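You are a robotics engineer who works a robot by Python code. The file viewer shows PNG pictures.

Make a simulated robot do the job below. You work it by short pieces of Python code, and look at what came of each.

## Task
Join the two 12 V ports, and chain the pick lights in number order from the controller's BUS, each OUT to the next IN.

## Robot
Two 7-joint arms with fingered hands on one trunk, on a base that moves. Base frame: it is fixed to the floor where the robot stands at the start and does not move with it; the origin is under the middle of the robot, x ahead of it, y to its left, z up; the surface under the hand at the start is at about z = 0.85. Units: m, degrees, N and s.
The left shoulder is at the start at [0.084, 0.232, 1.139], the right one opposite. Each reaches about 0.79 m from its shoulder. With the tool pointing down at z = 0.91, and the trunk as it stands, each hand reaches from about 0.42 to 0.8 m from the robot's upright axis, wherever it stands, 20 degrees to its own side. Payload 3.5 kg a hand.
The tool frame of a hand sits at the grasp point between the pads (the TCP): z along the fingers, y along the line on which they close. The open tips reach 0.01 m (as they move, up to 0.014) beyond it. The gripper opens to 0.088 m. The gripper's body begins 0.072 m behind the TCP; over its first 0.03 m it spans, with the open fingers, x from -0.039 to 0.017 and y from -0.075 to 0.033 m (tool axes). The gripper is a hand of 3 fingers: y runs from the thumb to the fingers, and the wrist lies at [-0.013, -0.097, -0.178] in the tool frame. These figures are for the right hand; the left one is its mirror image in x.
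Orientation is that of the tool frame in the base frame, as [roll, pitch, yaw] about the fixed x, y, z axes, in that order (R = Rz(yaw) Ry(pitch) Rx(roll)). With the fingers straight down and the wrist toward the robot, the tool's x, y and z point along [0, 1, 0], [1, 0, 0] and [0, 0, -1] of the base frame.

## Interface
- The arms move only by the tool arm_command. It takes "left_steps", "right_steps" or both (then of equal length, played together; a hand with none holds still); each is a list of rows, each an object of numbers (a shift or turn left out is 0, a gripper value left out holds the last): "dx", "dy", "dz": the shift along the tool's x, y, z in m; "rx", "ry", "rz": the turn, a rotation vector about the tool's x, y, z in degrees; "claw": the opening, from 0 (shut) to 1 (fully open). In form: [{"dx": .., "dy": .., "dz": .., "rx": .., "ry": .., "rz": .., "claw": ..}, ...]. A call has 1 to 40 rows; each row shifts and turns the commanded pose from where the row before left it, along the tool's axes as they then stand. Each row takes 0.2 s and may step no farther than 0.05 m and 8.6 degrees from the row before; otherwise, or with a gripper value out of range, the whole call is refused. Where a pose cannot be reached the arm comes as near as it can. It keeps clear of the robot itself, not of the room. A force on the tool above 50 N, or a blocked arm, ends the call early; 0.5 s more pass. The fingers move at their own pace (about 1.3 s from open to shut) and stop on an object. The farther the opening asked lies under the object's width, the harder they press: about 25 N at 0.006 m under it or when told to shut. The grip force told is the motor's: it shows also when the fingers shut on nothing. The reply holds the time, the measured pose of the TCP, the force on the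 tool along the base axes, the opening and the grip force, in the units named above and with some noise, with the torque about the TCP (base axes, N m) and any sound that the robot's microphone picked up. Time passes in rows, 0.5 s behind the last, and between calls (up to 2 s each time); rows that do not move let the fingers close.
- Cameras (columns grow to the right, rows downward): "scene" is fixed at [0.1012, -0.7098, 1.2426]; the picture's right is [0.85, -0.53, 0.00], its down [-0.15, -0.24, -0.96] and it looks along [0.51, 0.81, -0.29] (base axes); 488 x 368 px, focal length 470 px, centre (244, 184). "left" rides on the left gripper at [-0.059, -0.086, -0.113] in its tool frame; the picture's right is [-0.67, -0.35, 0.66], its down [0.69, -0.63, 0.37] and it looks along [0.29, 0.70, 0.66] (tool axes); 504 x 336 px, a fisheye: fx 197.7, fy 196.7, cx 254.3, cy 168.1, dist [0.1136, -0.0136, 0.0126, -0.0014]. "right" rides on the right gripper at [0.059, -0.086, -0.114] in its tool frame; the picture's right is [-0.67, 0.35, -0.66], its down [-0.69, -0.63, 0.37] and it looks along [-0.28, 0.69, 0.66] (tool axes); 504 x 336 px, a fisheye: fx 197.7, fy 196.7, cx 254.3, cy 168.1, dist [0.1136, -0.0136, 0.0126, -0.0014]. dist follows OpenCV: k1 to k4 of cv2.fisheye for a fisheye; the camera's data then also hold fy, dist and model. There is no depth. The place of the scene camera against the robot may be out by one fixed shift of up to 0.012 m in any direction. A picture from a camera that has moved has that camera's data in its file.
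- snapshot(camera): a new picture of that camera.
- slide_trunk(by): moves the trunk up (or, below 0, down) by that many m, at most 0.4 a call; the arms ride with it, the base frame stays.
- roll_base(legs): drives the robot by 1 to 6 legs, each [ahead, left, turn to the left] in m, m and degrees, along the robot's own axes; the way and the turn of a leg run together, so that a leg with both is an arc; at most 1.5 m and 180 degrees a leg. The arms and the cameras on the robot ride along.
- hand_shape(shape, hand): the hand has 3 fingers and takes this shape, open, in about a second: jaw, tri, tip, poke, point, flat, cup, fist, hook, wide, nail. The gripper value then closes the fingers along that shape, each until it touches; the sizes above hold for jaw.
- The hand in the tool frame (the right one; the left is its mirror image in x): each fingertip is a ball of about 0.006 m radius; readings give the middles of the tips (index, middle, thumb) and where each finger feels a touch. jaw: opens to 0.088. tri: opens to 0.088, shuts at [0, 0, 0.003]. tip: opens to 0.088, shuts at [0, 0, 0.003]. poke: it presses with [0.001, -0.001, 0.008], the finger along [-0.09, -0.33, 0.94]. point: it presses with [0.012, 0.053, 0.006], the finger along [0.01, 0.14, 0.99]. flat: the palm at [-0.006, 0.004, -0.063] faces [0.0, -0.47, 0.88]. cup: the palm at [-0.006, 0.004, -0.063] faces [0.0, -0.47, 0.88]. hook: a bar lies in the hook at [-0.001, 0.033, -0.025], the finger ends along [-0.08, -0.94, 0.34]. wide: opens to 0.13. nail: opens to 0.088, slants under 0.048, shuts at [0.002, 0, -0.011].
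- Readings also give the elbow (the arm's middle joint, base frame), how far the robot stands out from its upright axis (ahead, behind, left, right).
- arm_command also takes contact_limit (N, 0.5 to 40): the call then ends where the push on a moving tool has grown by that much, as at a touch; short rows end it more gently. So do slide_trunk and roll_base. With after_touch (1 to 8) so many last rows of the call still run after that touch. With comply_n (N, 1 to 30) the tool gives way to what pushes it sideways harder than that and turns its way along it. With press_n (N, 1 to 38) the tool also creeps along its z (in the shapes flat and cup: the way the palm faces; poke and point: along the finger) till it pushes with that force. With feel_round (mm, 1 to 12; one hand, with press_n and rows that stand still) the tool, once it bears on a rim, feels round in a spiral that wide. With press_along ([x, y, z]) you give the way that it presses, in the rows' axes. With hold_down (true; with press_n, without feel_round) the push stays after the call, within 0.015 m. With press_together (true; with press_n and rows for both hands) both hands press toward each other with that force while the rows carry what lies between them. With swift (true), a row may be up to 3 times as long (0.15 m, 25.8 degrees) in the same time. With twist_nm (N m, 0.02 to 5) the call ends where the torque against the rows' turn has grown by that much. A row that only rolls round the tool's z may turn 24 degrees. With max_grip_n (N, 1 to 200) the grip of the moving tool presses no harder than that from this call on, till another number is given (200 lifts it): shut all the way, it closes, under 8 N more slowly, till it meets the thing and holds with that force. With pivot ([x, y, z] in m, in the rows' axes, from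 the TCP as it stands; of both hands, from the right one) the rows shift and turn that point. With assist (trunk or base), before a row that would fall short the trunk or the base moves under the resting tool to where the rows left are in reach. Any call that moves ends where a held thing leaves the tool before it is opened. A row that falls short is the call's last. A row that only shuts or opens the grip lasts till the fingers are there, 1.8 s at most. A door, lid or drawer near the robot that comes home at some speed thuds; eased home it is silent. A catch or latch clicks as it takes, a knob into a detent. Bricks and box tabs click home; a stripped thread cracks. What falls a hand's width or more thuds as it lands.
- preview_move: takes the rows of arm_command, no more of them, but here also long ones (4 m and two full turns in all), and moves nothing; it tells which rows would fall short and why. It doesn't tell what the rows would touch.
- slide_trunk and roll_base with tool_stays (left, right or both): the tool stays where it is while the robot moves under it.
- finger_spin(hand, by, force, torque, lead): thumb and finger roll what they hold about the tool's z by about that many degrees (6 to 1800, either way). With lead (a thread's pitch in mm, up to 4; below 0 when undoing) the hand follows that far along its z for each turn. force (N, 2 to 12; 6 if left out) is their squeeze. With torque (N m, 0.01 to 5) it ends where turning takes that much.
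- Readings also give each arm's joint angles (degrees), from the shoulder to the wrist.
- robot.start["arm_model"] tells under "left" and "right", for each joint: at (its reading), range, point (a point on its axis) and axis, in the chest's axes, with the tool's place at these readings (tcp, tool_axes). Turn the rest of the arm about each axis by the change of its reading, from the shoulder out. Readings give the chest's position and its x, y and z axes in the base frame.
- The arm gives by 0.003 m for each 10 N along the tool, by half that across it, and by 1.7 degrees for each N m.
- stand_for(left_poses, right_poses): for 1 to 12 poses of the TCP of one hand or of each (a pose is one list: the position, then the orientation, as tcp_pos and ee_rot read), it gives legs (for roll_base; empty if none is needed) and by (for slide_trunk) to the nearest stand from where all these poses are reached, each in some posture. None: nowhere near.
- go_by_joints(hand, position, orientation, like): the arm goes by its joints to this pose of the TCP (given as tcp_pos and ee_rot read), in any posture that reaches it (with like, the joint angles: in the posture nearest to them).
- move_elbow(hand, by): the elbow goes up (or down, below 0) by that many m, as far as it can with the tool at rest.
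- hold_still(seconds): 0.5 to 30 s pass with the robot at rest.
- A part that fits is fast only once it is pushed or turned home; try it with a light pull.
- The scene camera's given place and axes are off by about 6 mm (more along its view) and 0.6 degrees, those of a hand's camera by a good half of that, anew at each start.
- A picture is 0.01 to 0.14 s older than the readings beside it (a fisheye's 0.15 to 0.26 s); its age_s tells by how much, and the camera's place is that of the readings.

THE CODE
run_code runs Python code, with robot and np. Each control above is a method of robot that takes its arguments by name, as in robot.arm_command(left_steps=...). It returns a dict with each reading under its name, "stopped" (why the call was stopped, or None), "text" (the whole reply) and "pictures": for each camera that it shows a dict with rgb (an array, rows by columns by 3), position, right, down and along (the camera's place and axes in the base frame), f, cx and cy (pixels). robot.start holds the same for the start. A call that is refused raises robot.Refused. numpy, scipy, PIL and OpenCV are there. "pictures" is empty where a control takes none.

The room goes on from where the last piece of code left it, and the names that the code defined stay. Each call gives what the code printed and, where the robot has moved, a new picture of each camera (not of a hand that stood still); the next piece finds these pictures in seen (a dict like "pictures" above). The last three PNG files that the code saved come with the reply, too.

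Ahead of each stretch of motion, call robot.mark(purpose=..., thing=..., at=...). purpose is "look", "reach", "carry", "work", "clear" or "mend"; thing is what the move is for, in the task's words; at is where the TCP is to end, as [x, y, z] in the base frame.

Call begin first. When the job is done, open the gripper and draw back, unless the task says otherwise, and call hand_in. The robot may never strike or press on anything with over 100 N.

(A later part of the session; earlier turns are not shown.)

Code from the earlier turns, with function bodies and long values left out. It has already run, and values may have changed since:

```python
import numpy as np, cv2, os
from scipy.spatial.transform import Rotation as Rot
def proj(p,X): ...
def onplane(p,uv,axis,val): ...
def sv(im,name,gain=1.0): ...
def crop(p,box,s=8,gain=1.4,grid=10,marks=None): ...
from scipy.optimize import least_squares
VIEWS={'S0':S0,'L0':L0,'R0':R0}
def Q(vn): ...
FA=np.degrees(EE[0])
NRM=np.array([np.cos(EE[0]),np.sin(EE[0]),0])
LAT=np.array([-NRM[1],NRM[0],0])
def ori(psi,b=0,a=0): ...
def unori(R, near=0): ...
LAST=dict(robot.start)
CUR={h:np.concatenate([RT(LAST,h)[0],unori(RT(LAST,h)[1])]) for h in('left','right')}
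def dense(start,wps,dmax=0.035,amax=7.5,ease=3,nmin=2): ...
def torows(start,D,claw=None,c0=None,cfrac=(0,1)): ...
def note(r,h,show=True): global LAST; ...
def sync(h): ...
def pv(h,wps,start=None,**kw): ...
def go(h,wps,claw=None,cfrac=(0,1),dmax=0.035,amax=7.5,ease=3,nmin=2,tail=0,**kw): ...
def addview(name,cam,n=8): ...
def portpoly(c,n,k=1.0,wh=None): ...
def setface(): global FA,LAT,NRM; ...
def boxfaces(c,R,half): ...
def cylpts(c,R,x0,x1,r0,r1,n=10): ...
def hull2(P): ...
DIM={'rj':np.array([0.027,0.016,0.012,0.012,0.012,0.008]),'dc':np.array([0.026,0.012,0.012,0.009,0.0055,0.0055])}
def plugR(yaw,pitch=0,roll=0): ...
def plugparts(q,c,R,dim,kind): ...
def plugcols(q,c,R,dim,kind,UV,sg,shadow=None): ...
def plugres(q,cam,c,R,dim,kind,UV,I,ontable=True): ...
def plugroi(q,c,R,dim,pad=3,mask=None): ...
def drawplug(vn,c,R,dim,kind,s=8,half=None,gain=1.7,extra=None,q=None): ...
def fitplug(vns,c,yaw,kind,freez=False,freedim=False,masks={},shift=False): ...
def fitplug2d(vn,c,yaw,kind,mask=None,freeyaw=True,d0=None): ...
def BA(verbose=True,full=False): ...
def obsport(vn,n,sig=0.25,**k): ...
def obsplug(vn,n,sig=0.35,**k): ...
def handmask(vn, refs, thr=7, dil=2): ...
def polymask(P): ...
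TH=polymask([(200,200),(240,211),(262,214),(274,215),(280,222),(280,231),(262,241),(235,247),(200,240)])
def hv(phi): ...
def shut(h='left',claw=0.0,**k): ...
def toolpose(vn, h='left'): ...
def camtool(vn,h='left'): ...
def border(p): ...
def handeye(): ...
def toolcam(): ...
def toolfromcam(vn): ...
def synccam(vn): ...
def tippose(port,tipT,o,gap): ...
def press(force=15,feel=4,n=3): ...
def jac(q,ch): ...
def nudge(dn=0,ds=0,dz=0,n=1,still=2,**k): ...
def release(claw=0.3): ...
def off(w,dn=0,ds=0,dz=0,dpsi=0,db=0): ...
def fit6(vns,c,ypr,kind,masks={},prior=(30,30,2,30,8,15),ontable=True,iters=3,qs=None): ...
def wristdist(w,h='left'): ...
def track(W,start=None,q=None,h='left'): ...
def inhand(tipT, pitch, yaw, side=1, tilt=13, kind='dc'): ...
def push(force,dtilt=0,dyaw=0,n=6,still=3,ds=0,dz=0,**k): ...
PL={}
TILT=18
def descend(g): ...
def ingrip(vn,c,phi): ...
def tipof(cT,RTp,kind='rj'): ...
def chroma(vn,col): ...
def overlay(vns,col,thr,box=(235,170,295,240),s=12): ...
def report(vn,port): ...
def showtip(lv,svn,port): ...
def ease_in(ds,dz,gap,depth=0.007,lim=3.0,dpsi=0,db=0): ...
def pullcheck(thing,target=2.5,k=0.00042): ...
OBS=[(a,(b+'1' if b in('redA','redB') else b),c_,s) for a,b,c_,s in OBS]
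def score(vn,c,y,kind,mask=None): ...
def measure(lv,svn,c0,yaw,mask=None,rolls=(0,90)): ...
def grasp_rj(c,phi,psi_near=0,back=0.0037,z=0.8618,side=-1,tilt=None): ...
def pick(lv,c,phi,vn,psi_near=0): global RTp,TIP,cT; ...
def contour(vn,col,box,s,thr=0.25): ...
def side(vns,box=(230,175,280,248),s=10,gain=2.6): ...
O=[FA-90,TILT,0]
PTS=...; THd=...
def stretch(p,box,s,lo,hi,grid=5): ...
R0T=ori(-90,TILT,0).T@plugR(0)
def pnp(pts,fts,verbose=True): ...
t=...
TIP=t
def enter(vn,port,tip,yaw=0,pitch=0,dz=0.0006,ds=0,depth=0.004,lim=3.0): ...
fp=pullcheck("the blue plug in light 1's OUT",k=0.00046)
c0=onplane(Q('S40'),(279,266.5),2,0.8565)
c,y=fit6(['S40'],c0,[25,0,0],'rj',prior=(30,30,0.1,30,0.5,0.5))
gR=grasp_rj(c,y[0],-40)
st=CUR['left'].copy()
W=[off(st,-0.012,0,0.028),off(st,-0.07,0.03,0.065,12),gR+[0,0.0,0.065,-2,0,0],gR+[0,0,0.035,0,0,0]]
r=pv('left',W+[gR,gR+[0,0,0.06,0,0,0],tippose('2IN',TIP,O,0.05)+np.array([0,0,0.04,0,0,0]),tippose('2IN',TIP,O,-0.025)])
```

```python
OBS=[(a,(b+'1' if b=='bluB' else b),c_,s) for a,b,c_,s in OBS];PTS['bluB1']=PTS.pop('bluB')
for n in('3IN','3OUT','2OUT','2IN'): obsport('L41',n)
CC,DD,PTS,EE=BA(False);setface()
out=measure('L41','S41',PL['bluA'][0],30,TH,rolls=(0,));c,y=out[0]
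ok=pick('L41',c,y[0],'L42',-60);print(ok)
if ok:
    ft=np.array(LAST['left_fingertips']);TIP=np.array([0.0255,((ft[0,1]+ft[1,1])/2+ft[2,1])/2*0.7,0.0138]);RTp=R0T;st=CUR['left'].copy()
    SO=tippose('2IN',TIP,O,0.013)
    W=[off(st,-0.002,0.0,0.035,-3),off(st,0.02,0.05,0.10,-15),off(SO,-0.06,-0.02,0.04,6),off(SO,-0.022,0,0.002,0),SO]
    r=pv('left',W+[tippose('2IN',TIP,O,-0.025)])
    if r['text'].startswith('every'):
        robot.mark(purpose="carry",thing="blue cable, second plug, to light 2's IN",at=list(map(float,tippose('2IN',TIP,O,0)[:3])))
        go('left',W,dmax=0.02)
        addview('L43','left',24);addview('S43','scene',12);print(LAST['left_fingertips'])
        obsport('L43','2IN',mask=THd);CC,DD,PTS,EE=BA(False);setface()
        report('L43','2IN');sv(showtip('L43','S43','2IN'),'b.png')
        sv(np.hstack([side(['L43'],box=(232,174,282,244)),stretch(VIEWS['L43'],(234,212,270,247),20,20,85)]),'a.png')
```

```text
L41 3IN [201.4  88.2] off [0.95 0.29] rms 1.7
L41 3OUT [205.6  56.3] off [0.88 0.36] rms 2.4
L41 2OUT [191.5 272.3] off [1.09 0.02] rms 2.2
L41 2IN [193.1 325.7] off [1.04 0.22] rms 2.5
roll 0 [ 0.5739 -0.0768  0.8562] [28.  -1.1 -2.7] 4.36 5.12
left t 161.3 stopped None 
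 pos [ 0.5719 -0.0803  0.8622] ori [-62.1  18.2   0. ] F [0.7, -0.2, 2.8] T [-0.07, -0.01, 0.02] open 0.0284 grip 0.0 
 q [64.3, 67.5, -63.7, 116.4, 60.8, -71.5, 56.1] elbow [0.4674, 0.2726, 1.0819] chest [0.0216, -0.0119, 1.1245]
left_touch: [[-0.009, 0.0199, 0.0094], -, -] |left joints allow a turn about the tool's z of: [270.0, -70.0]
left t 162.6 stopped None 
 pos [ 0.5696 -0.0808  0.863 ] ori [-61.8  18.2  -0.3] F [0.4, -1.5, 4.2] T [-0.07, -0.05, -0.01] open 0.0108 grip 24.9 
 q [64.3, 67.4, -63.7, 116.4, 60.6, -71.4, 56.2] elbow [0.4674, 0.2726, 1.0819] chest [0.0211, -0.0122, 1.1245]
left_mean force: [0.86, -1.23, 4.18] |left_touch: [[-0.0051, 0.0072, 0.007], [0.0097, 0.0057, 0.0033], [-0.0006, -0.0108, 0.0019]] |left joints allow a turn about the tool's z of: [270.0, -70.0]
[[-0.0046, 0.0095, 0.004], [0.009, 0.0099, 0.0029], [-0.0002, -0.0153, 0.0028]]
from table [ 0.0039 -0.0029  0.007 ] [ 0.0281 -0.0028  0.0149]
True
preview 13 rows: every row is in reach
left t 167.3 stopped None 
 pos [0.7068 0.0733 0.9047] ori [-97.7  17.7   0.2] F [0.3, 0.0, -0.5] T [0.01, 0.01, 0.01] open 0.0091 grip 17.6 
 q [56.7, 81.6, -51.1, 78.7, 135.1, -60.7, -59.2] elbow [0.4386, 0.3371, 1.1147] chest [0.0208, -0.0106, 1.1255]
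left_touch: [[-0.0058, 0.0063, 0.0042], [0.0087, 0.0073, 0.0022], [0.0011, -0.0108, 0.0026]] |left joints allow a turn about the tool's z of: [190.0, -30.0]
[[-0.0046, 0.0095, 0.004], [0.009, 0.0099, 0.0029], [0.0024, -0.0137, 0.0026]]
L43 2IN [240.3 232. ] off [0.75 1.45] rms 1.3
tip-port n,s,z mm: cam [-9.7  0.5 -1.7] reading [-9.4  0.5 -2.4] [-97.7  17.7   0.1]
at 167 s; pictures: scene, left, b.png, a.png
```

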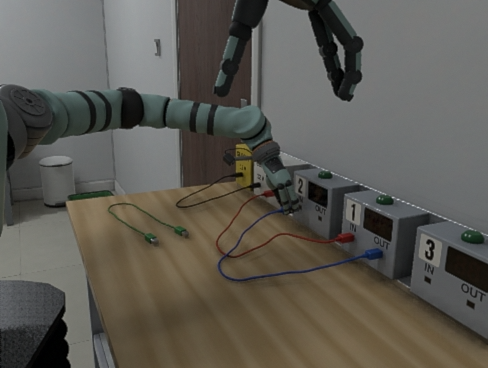

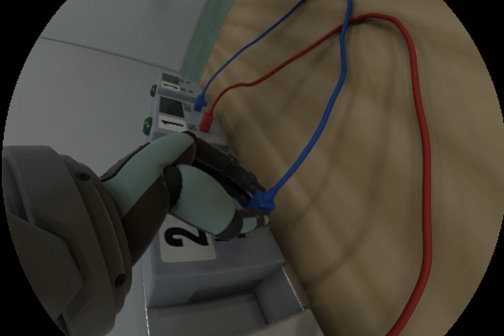

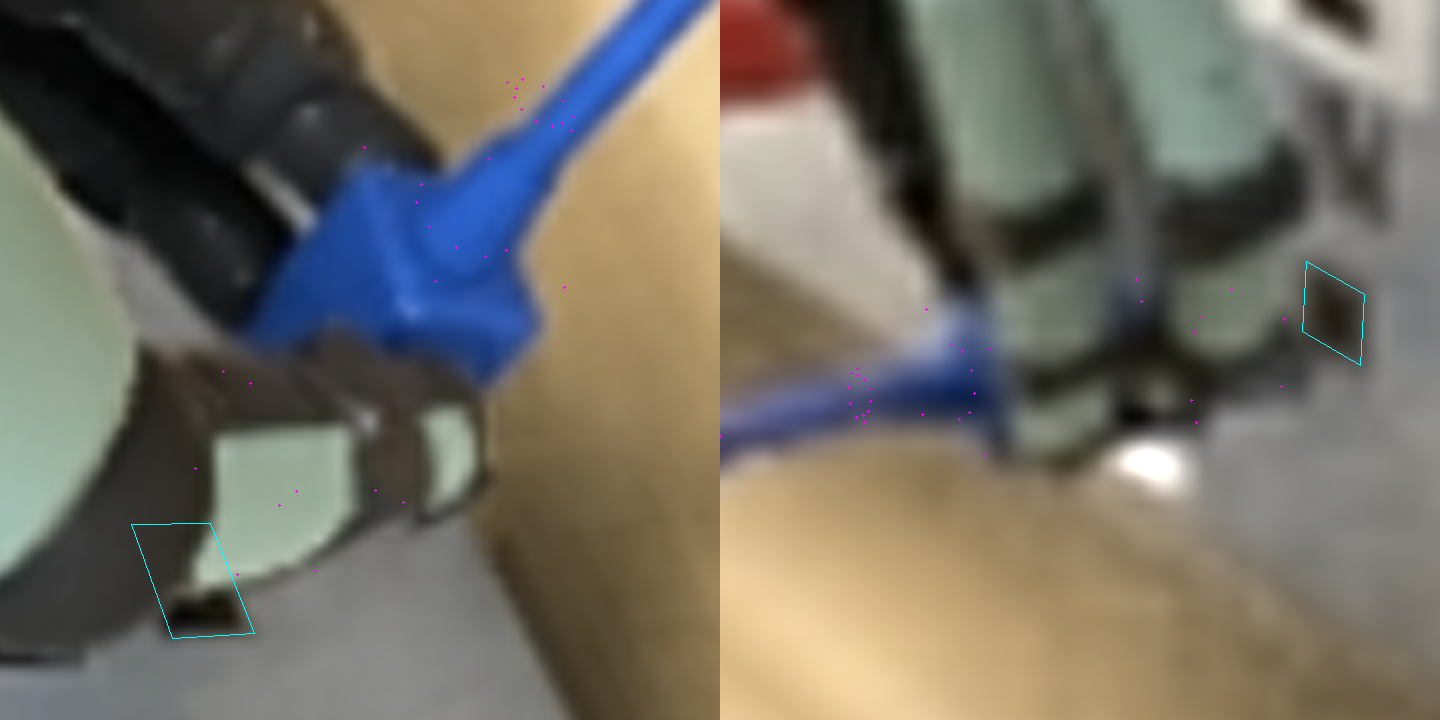

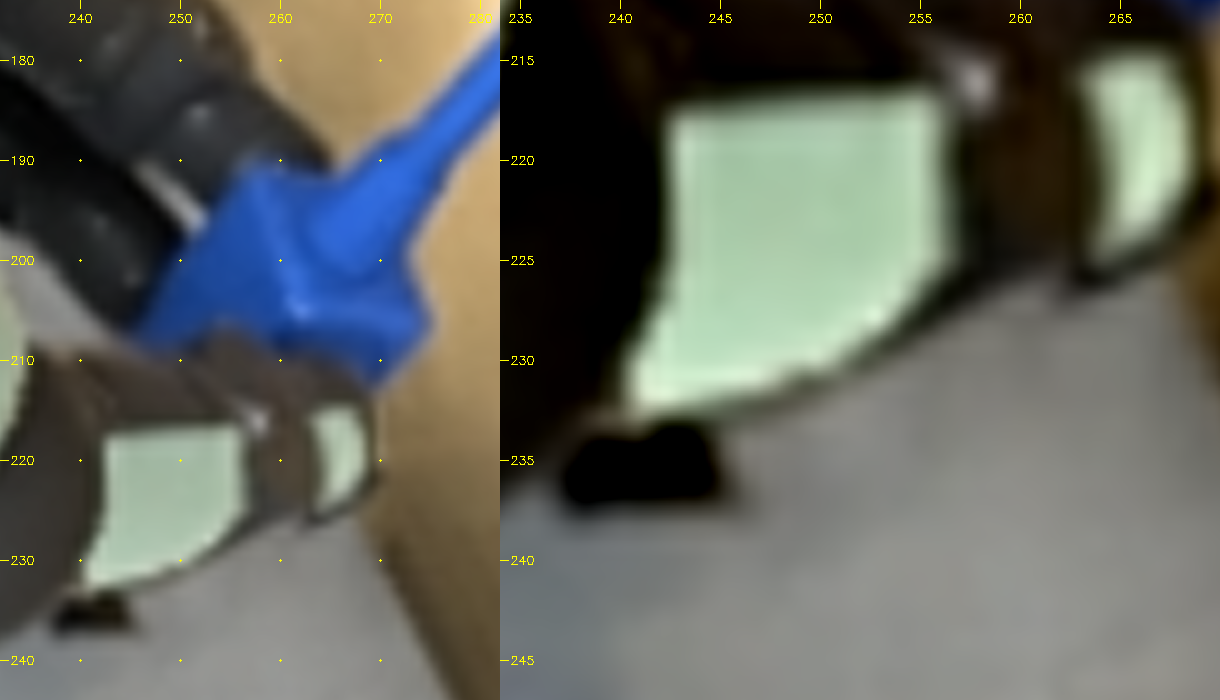

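```python
addview('S43','scene',30)
cT,RTp,t=pnp({'tl':(261.8,205.5),'bl':(275,206.2),'tr':(257,190.3),'boot':(274.3,189.3)},LAST['left_fingertips'])
TIP=t;report('L43','2IN');sv(showtip('L43','S43','2IN'),'b.png')
p,R=toolfromcam('L43');Rp=R@RTp;tp=p+R@TIP
cs=[proj(Q('S43'),tp+a*0.0058*Rp[:,1]+b*0.004*Rp[:,2]-d*Rp[:,0]) for a in(1,-1) for b in(1,-1) for d in(0,0.0118)]
print(np.round(cs,1));im=stretch(VIEWS['S43'],(276,196,306,220),32,0,120,grid=2)
for u in cs: cv2.circle(im,(int((u[0]-276)*32),int((u[1]-196)*32)),3,(255,0,255),-1)
sv(im,'a.png')
```

```text
centre [ 2.5 -2.3  4.8] yaw(left+),pitch(down+),roll [-7.3  0.7  2.6] tip [26.4  1.  12.9] res 1.4
tip-port n,s,z mm: cam [-9.2 -2.4 -0.6] reading [-8.9 -2.4 -1.2] [-97.7  17.7   0.1]
[[295.8 205.2]
 [291.  205.5]
 [295.5 208.4]
 [290.7 208.8]
 [297.9 207. ]
 [293.  207.4]
 [297.6 210.3]
 [292.8 210.7]]
at 167 s; pictures: b.png, a.png
```

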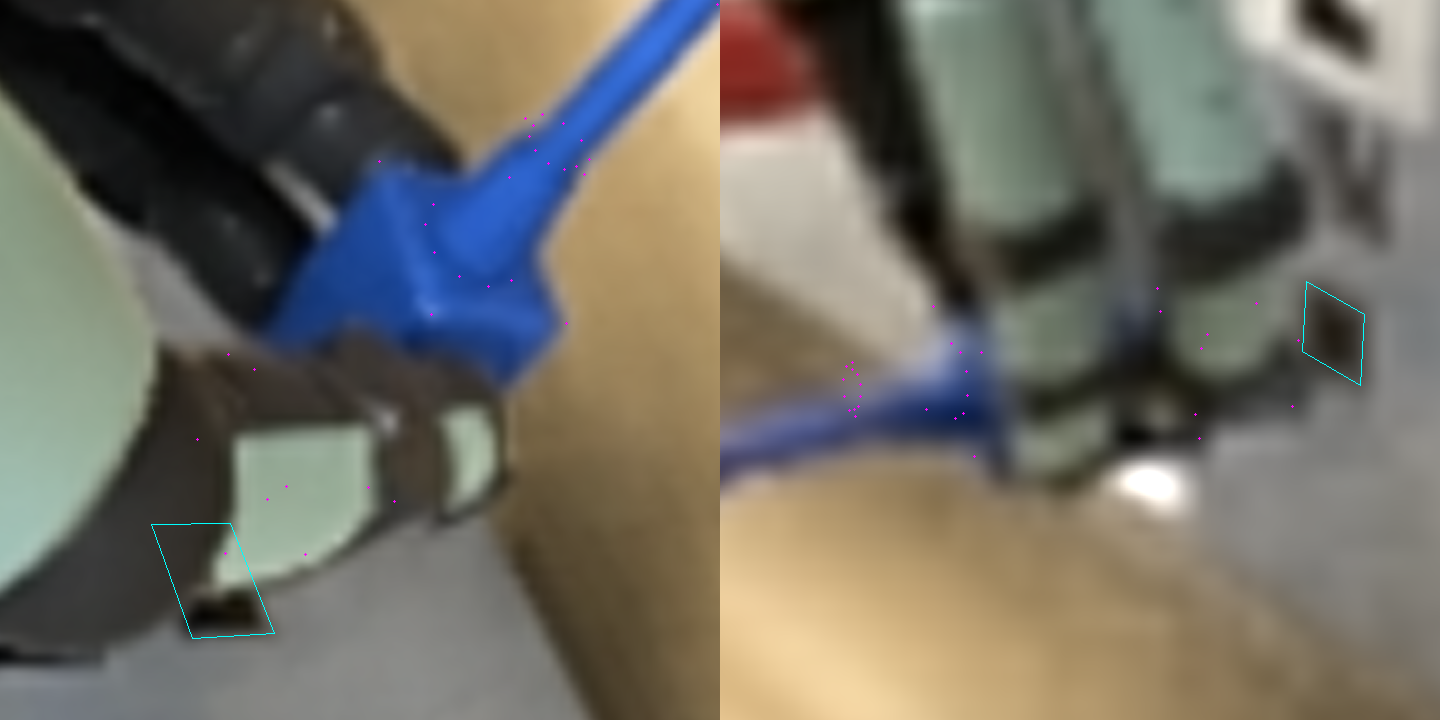

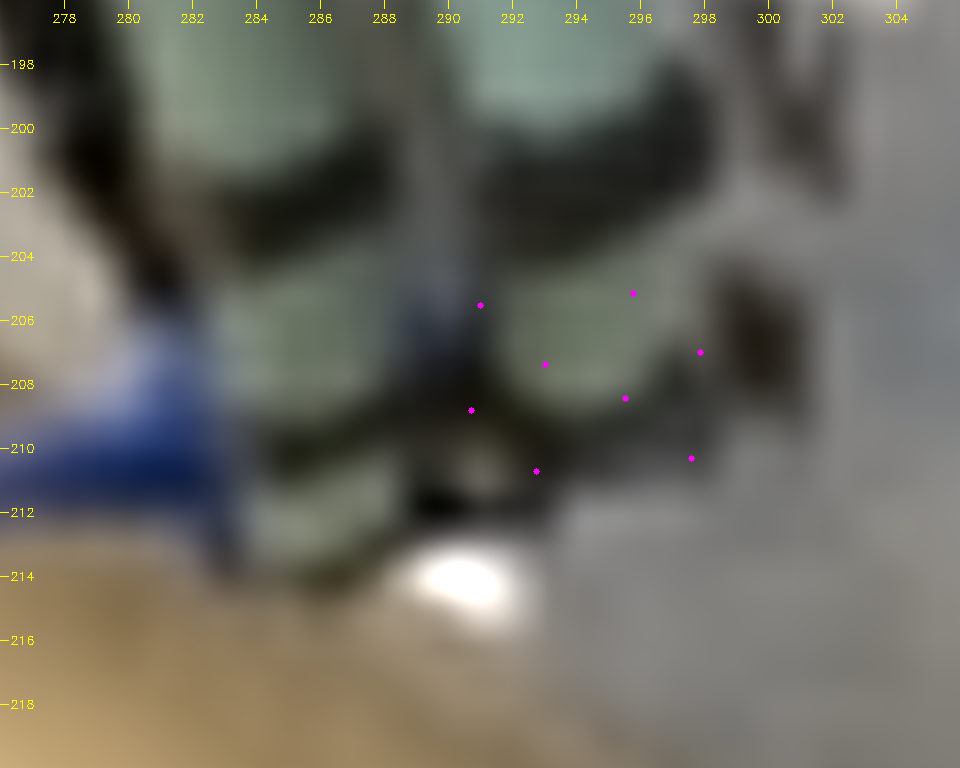

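```python
def pnp2(lv,svn,pts,spts,verbose=True):
    L,W,H,tl,tw,th=DIM['rj'];rr=0.0004;tq=toolcam();p,Rt=toolfromcam(lv);qs=Q(svn)
    M={'tl':(-L/2+rr,W/2-rr,H/2-rr),'bl':(-L/2+rr,W/2-rr,-H/2+rr),'tr':(-L/2+rr,-W/2+rr,H/2-rr),'boot':(-L/2-0.011,0,0),'tipbl':(L/2+tl,tw/2-0.0002,-th/2+0.0002),
       'br':(-L/2+rr,-W/2+rr,-H/2+rr),'fbr':(L/2-rr,-W/2+rr,-H/2+rr),'tipbr':(L/2+tl,-tw/2,-th/2)}
    fts=np.array(VIEWS[lv]['state']['left_fingertips'])
    def pose(x): return x[:3]*1e-3,R0T@plugR(x[3],x[4],x[5])
    def f(x):
        c,R=pose(x);r=[(proj(tq,c+R@np.array(M[k]))-np.array(uv))/(0.8 if k in('boot','tr') else 0.5) for k,uv in pts.items()]
        r+=[(proj(qs,p+Rt@(c+R@np.array(M[k])))-np.array(uv))/np.array([0.7,0.4]) for k,uv in spts.items()]
        yc=((fts[0,1]+fts[1,1])/2+fts[2,1])/2;yawf=np.degrees(np.arctan2(fts[0,1]-fts[1,1],0.0135))
        return np.concatenate(r+[[(c[1]-yc)/0.0008,(x[3]-yawf)/4,x[4]/6,x[5]/5]])
    s=least_squares(f,[2,-1,7,0,0,0]);c,R=pose(s.x);t=tipof(c,R)
    if verbose: print('centre',s.x[:3].round(1),'yaw(left+),pitch(down+),roll',s.x[3:].round(1),'tip',(t*1e3).round(1),'res',s.fun.round(1))
    return c,R,t,s.x[3:]
cT,RTp,TIP,ypr=pnp2('L43','S43',{'tl':(261.8,205.5),'bl':(275,206.2),'tr':(257,190.3),'boot':(274.3,189.3)},{'br':(283,214.0),'fbr':(293.3,212.6),'tipbr':(298.3,210.8)})
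report('L43','2IN');sv(showtip('L43','S43','2IN'),'b.png')
```

```text
centre [ 3.6 -1.4  7.2] yaw(left+),pitch(down+),roll [-4.6  0.6  4.5] tip [27.6  0.6 15.2] res [ 1.  -1.  -0.4  0.1  0.7  1.5 -0.9  0.1 -0.2 -1.2  0.3 -0.5  0.   0.4
  0.7 -0.7  0.1  0.9]
tip-port n,s,z mm: cam [-7.3 -2.1 -2.4] reading [-7.  -2.  -3.1] [-97.7  17.7   0.1]
at 167 s; pictures: b.png
```

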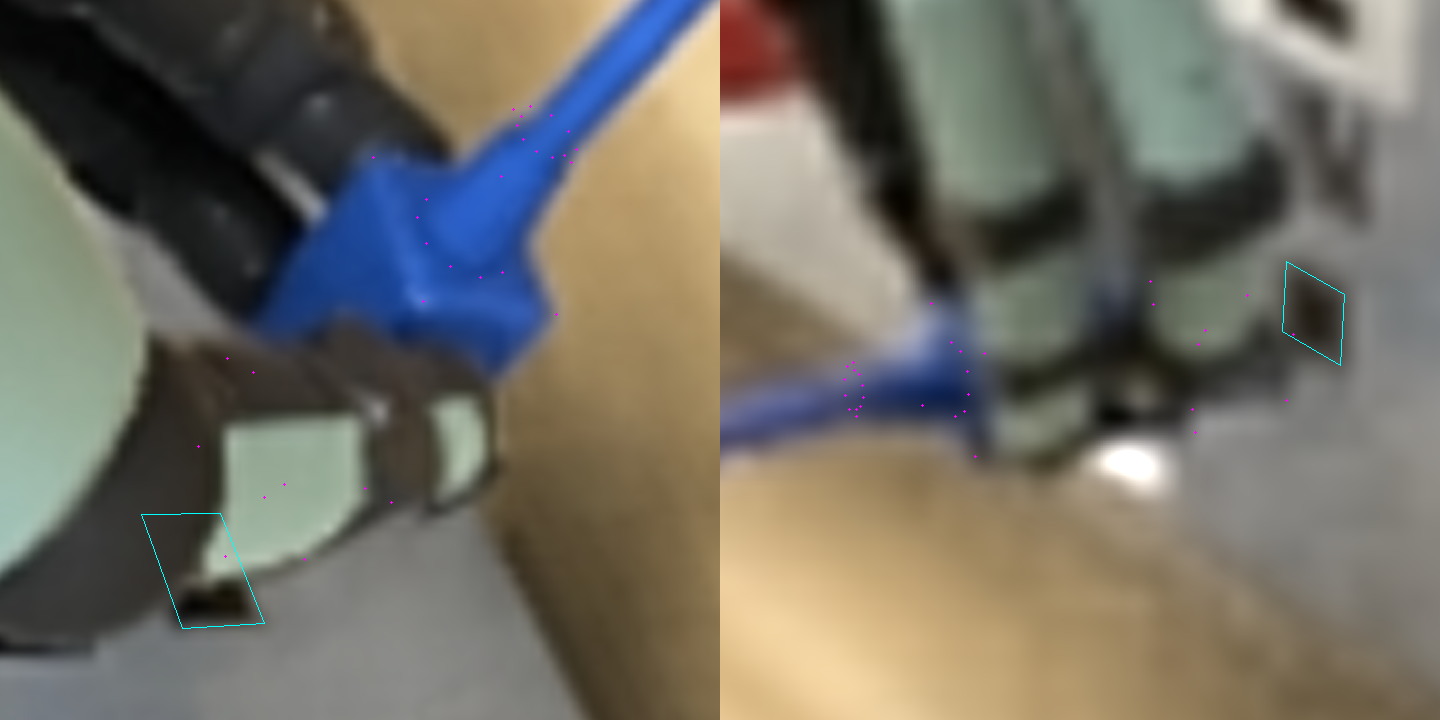

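```python
def enter(vn,port,tip,ypr,fac=0.8,dz=0.0003,ds=0,depth=0.004,lim=3.0):
    st=synccam(vn).copy();Rt=plugR(FA)@(R0T@plugR(*(fac*np.array(ypr)))).T;o=unori(Rt,st[3]);print('ori',o.round(1))
    W=[off(tippose(port,tip,o,g),0,ds,dz) for g in(0.003,-depth)]
    rows=torows(st,dense(st,W,0.002,1.2,1))
    r=robot.arm_command(left_steps=rows,contact_limit=lim);note(r,'left',False);sync('left');F=np.array(r['left_wrist_force'])
    d=CUR['left'][:3]+ori(*CUR['left'][3:])@tip-PTS[port]
    print('t',r['time_s'],'stop',(r['stopped'] or '')[:18],'of',len(rows),'tip',np.round(np.array([d@NRM,d@LAT,d[2]])*1e3,1),'F',np.round([F@NRM,F@LAT,F[2]],1),'grip',r['left_finger_force'],r['left_fingertips'],[l for l in r['text'].split('\n') if 'heard' in l or 'reach' in l]);return r
robot.mark(purpose="work",thing="press the blue plug into light 2's IN",at=list(map(float,tippose('2IN',TIP,O,-0.012)[:3])))
enter('L43','2IN',TIP,ypr)
r=push(17,0,0,n=1,still=13)
addview('L44','left');addview('S44','scene',12);report('L44','2IN');print(LAST['left_finger_force']);sv(showtip('L44','S44','2IN'),'b.png')
```

```text
ori [-92.6  18.2  -3.8]
t 169.7 stop  of 10 tip [2.2 0.2 0.8] F [0.  0.4 0.2] grip 17.6 [[-0.009, 0.0081, 0.004], [0.0086, 0.0103, 0.0023], [-0.0009, -0.0139, 0.0019]] []
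t 173.0 stop None F n,s,z [-14.4  -2.1   0.5] T n,s,z [-0.01  0.05 -0.07] moved n,s,z mm [ 8.8 -2.1  1.6] TCP to face 0.0201 [-93.1  18.1  -3.9] [[-0.0054, 0.0099, 0.004], [0.0091, 0.0093, 0.0027], [-0.0032, -0.0117, 0.0018]] []
tip-port n,s,z mm: cam [11.  -1.2  1.2] reading [11.  -2.   2.2] [-93.1  18.1  -3.8]
25.4
at 173 s; pictures: scene, left, b.png
```

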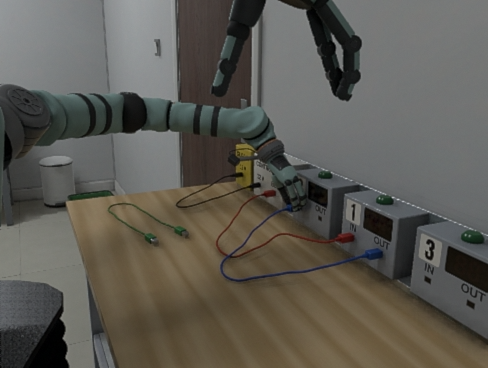

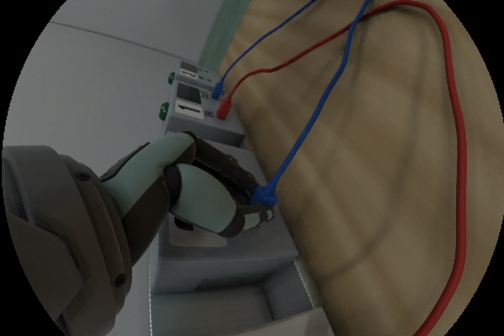

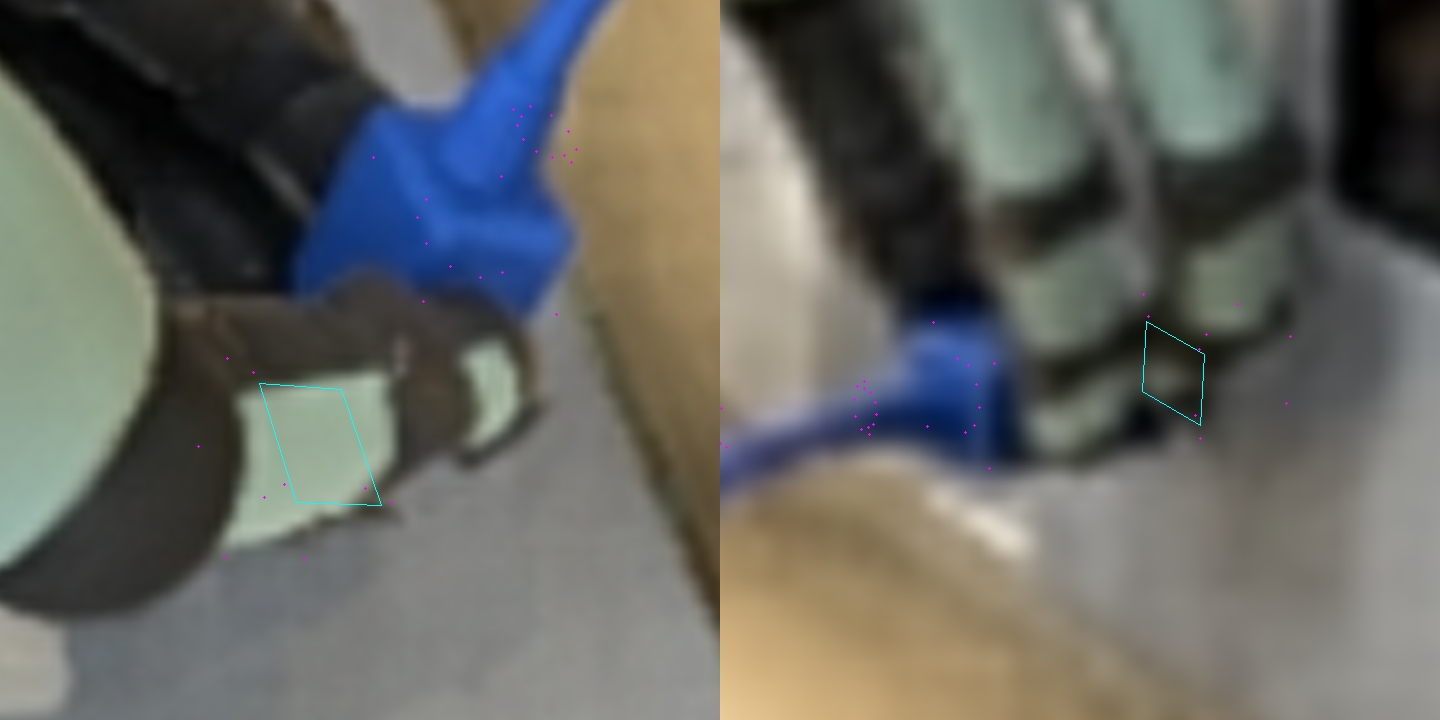

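```python
cT2,RTp2,TIP2,ypr2=pnp2('L44','S44',{'tl':(262.7,199),'bl':(276.6,198.8),'tr':(256.8,185.7),'boot':(272,181)},{})
TIP,RTp=TIP2,RTp2;p,R=report('L44','2IN');print('plug axes vs port (yaw,pitch,roll)',Rot.from_matrix(plugR(FA).T@R@RTp).as_euler('ZYX',degrees=True).round(1))
addview('L44','left',24);addview('S44','scene',24)
sv(showtip('L44','S44','2IN'),'b.png')
sv(np.hstack([stretch(VIEWS['L44'],(240,208,276,240),20,15,75),stretch(VIEWS['S44'],(278,194,310,226),20,0,110)]),'a.png')
```

```text
centre [-1.6 -1.3  4.3] yaw(left+),pitch(down+),roll [0.1 6.7 2.1] tip [21.5 -1.4 14.9] res [ 0.5 -0.5 -0.7 -0.3  0.   0.5  0.3  0.5 -0.3 -0.6  1.1  0.4]
tip-port n,s,z mm: cam [ 5.   0.4 -0.5] reading [ 5.  -0.4  0.5] [-93.1  18.1  -3.8]
plug axes vs port (yaw,pitch,roll) [ 2.9  6.6 -1.5]
at 173 s; pictures: b.png, a.png
```

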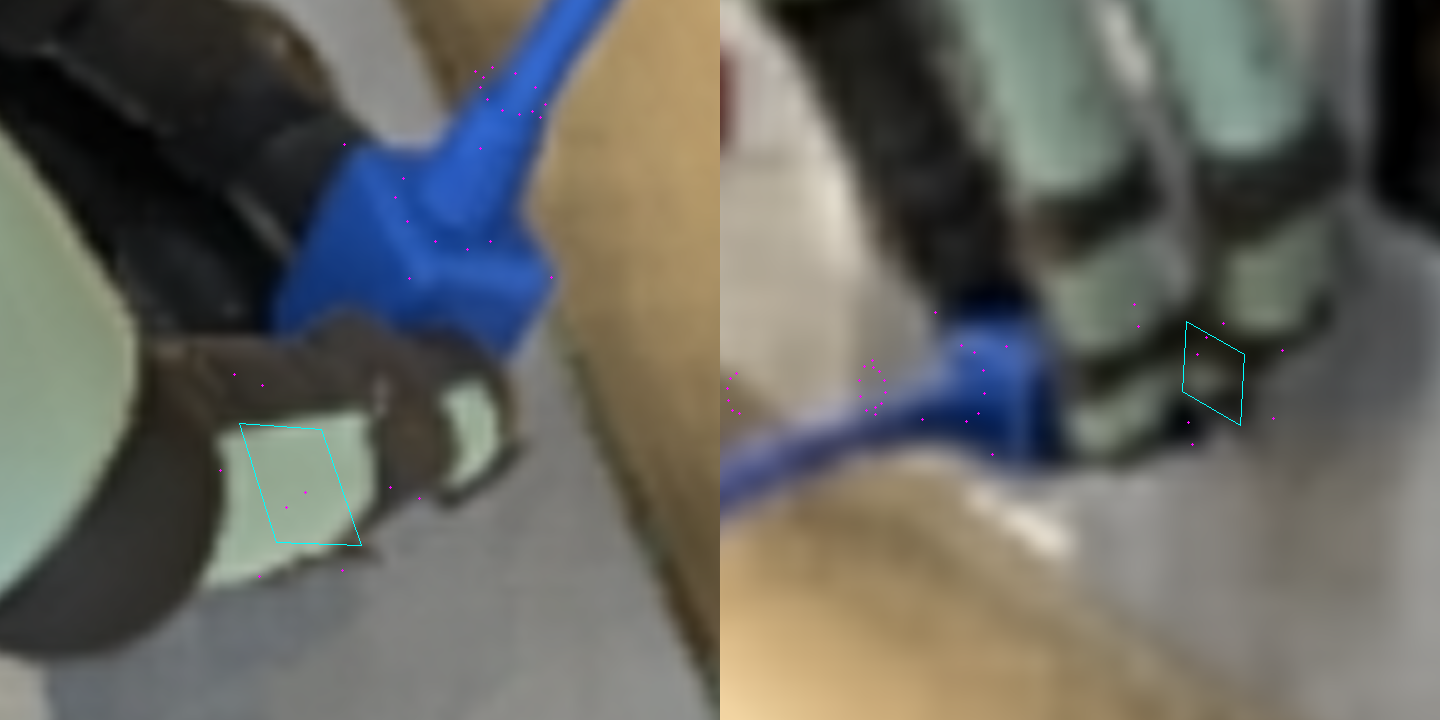

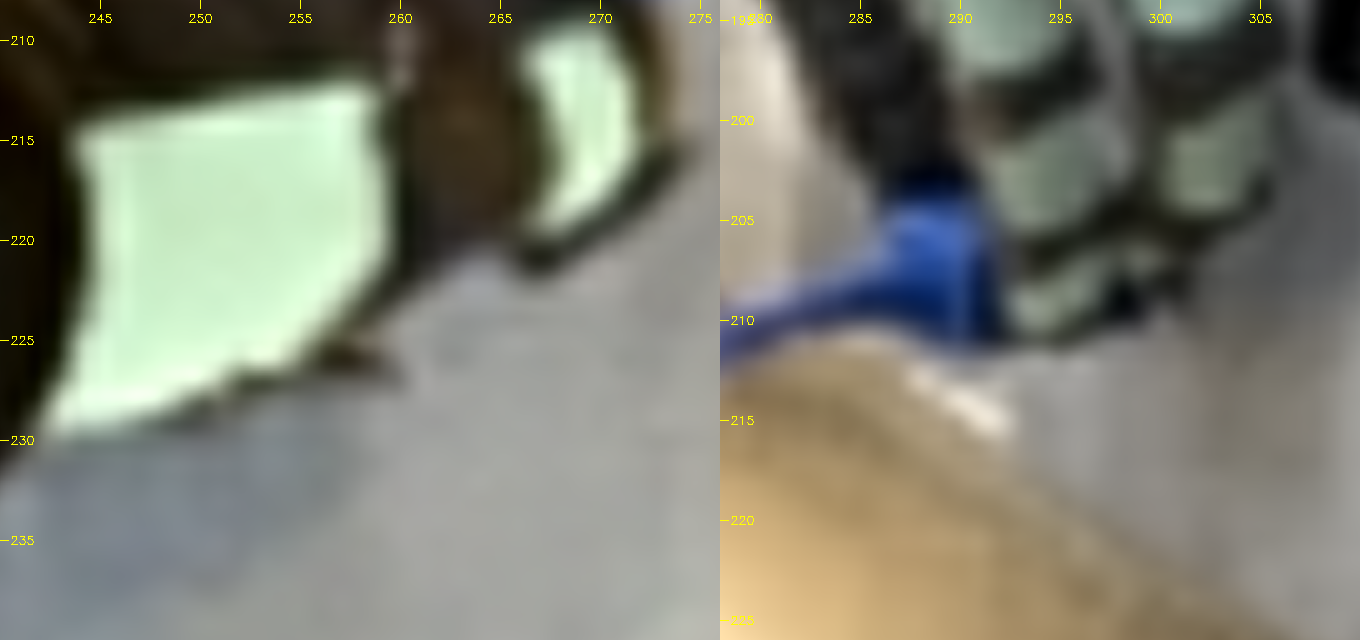

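```python
r=push(20,0,-3.0,n=3,still=5,ds=-0.0006)
addview('L45','left',12);addview('S45','scene',16)
def seated(vn,port,kind='rj',half=16,s=20,gain=2):
    return drawplug(vn,PTS[port]-DIM[kind][0]/2*NRM,plugR(FA),DIM[kind],kind,half=half,s=s,gain=gain)
sv(np.hstack([seated('S44','2IN'),seated('S45','2IN')]),'a.png')
```

```text
t 174.7 stop None F n,s,z [-18.4  -0.5   3. ] T n,s,z [ 0.01  0.05 -0.1 ] moved n,s,z mm [ 2.  -1.6 -1.6] TCP to face 0.0181 [-96.1  17.9  -3.7] [[-0.0062, 0.0103, 0.0039], [0.0082, 0.0091, 0.0017], [-0.0057, -0.0123, 0.0015]] []
at 175 s; pictures: scene, a.png
```

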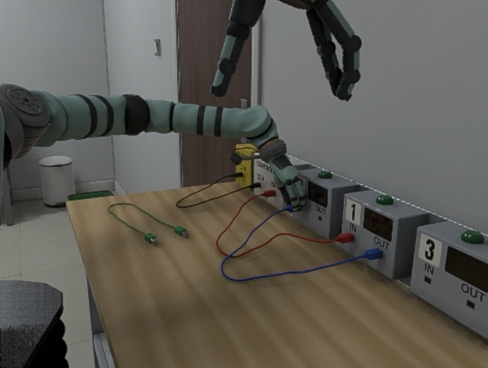

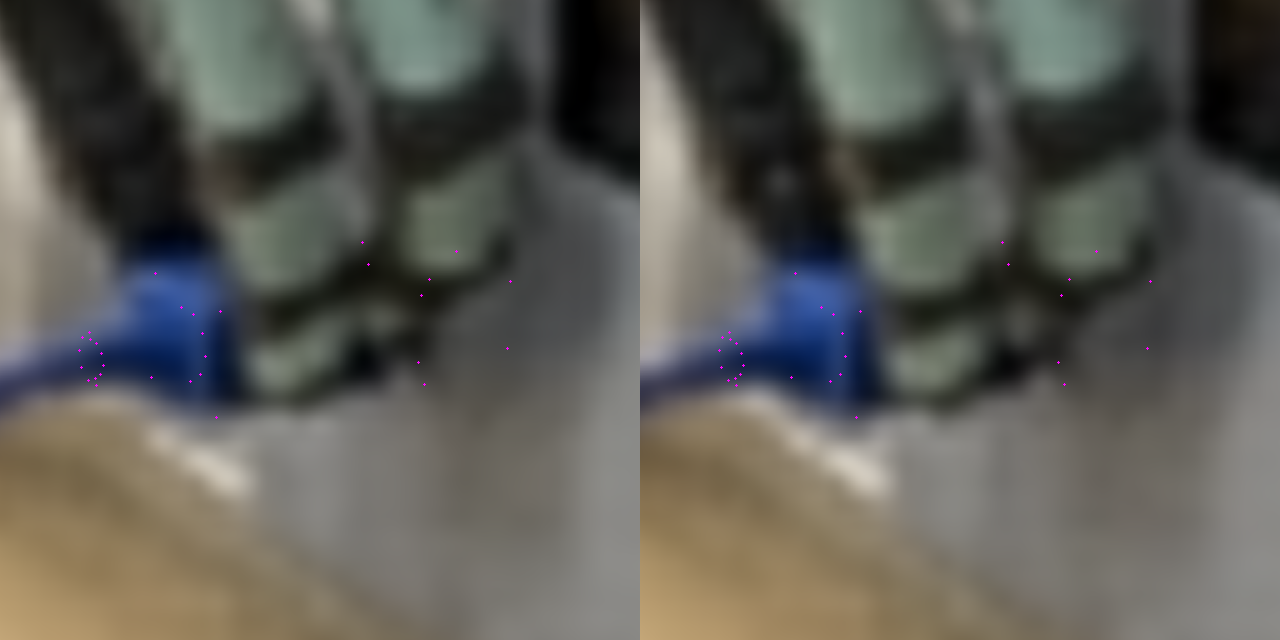

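```python
r=push(20,0,-5.0,n=4,still=4,ds=0.0008,dz=0.0006)
addview('L46','left',12);addview('S46','scene',16)
sv(np.hstack([seated('S45','2IN'),seated('S46','2IN')]),'a.png')
```

```text
t 176.5 stop None F n,s,z [-18.5  -0.3   1. ] T n,s,z [ 0.01  0.06 -0.05] moved n,s,z mm [1.5 3.2 1.7] TCP to face 0.0166 [-100.8   18.1   -4. ] [[-0.0057, 0.0111, 0.004], [0.0082, 0.0091, 0.0017], [-0.008, -0.0116, 0.0015]] []
at 177 s; pictures: scene, left, a.png
```

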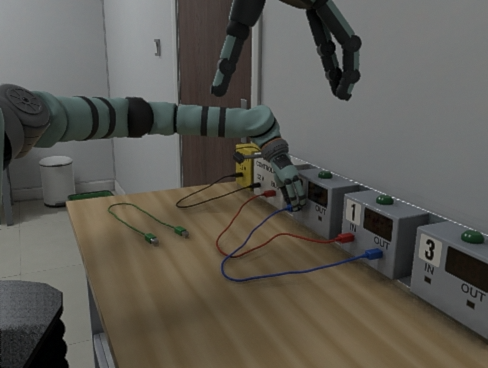

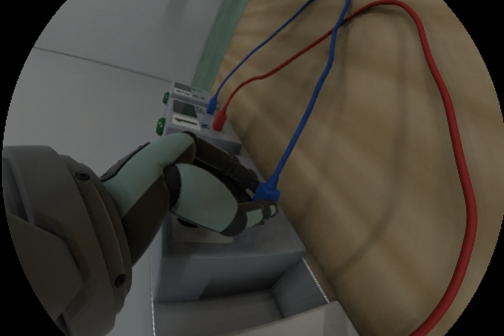

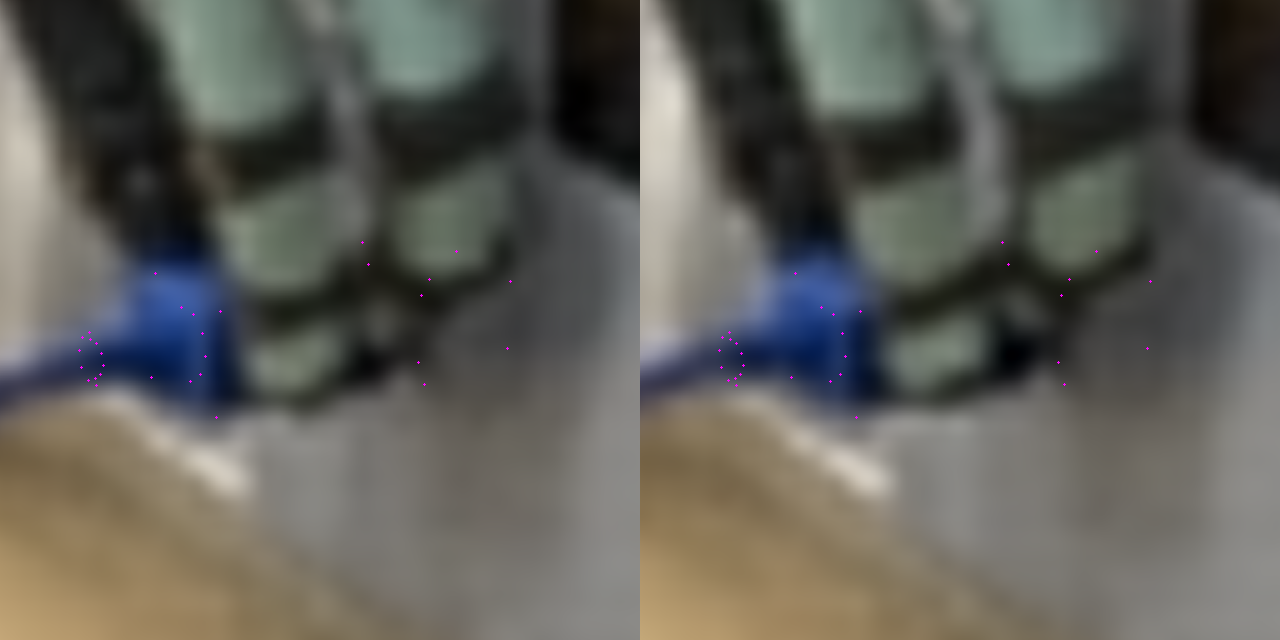

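```python
addview('L46','left',24);addview('S46','scene',30)
sv(np.vstack([np.hstack([seated('S46',n,half=14,s=18) for n in('2IN','1IN','1OUT')]),np.hstack([seated('L46',n,half=h_,s=s_,gain=2.8) for n,h_,s_ in(('2IN',36,7),('1IN',21,12),('1OUT',21,12))])]),'a.png')
sv(side(['L44','L45','L46'],box=(238,170,288,236),s=10,gain=3),'b.png')
```

```text
at 177 s; pictures: a.png, b.png
```

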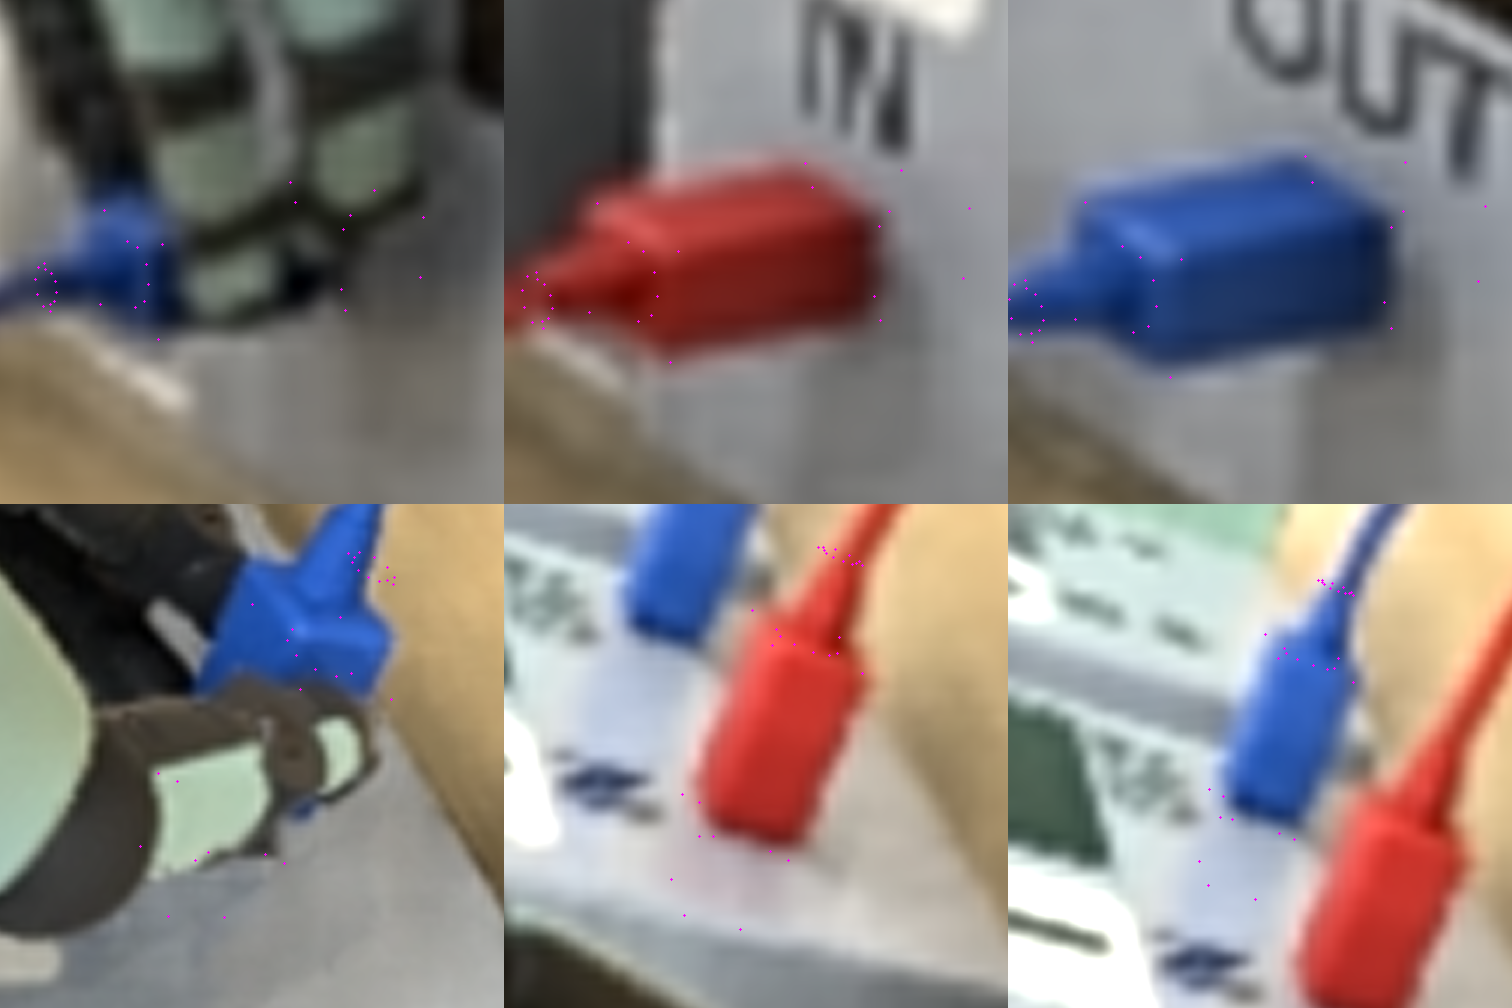

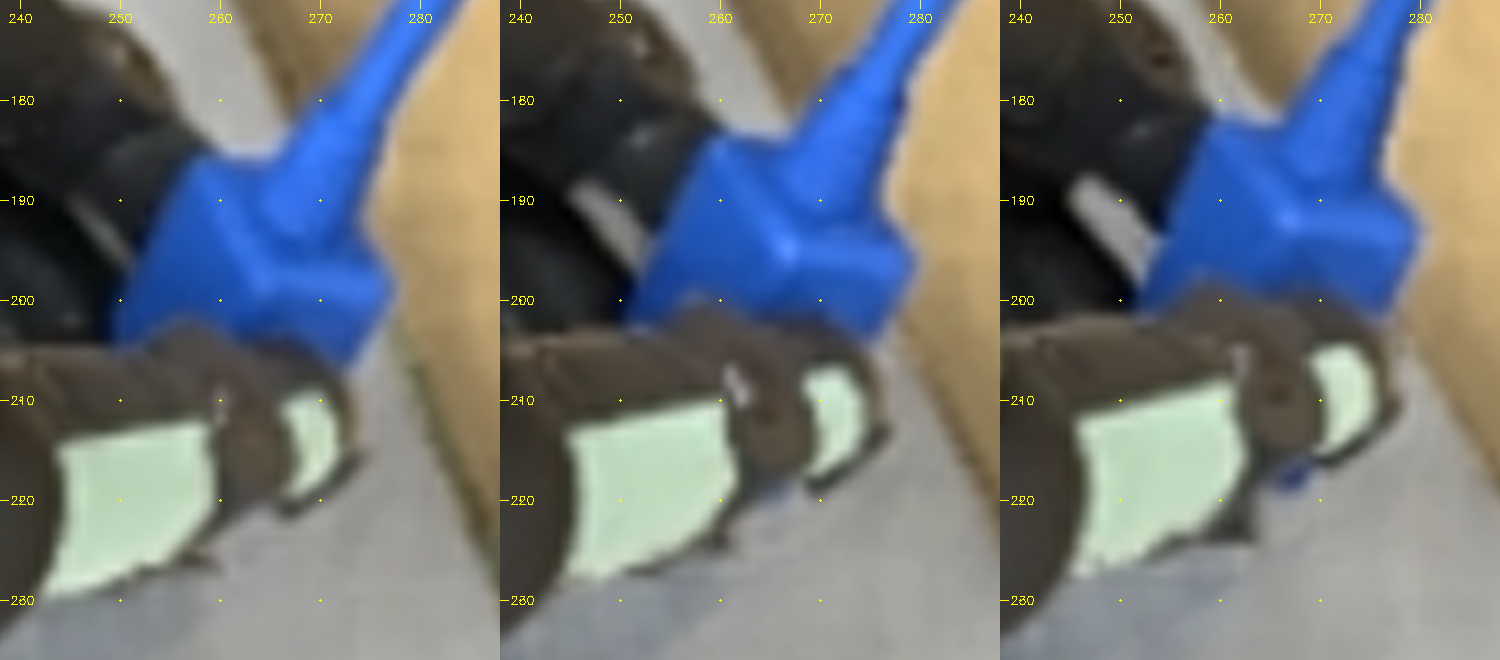

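```python
print(LAST['left_touch'],LAST['left_finger_force'])
cT2,RTp2,TIP,ypr2=pnp2('L46','S46',{'tl':(266.7,191.8),'bl':(280,192.5),'tr':(259.5,182.3),'boot':(275,174.5)},{'br':(289.7,211.4)});RTp=RTp2
p,R=report('L46','2IN');print('plug axes vs port',Rot.from_matrix(plugR(FA).T@R@RTp).as_euler('ZYX',degrees=True).round(1))
robot.mark(purpose="mend",thing="blue plug half way in light 2's IN: take off the push and grip it anew",at=list(map(float,CUR['left'][:3]-0.012*NRM)))
f,r=nudge(-0.0092,n=4,still=2);print(r['left_fingertips'],r.get('left_touch'),r['left_finger_force'],r['left_ft_torque'])
addview('L47','left',16);addview('S47','scene',24)
sv(np.hstack([seated('S46','2IN'),seated('S47','2IN')]),'a.png');sv(side(['L46','L47'],box=(238,170,288,236),s=10,gain=3),'b.png')
```

```text
[[-0.0069, 0.0083, 0.004], [0.0079, 0.0061, 0.0029], [-0.0064, -0.0086, 0.0019]] 25.1
centre [-5.2 -0.7  5.1] yaw(left+),pitch(down+),roll [10.2  3.2  2.7] tip [18.1 -5.2 14.2] res [ 0.6  0.  -0.6  0.   0.1 -0.3 -0.2  0.3 -0.4  0.1  0.   0.4  0.5  0.5]
tip-port n,s,z mm: cam [ 5.7  1.  -0.5] reading [5.5 1.8 0. ] [-100.7   18.1   -3.8]
plug axes vs port [ 5.5  3.7 -0.9]
t 178.2 stop None F n,s,z [-0.4 -1.4  0.8] now 0.9 TCP to face 0.0173 s 0.1661 z 0.9093 []
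[[-0.0105, 0.0084, 0.0039], [0.0082, 0.0091, 0.0017], [-0.0051, -0.0127, 0.0021]] [[-0.0108, 0.0055, 0.0042], [0.0087, 0.0062, 0.0042], [-0.0056, -0.0107, 0.0021]] 19.4 [-0.02, -0.05, 0.09]
at 178 s; pictures: scene, left, a.png, b.png
```

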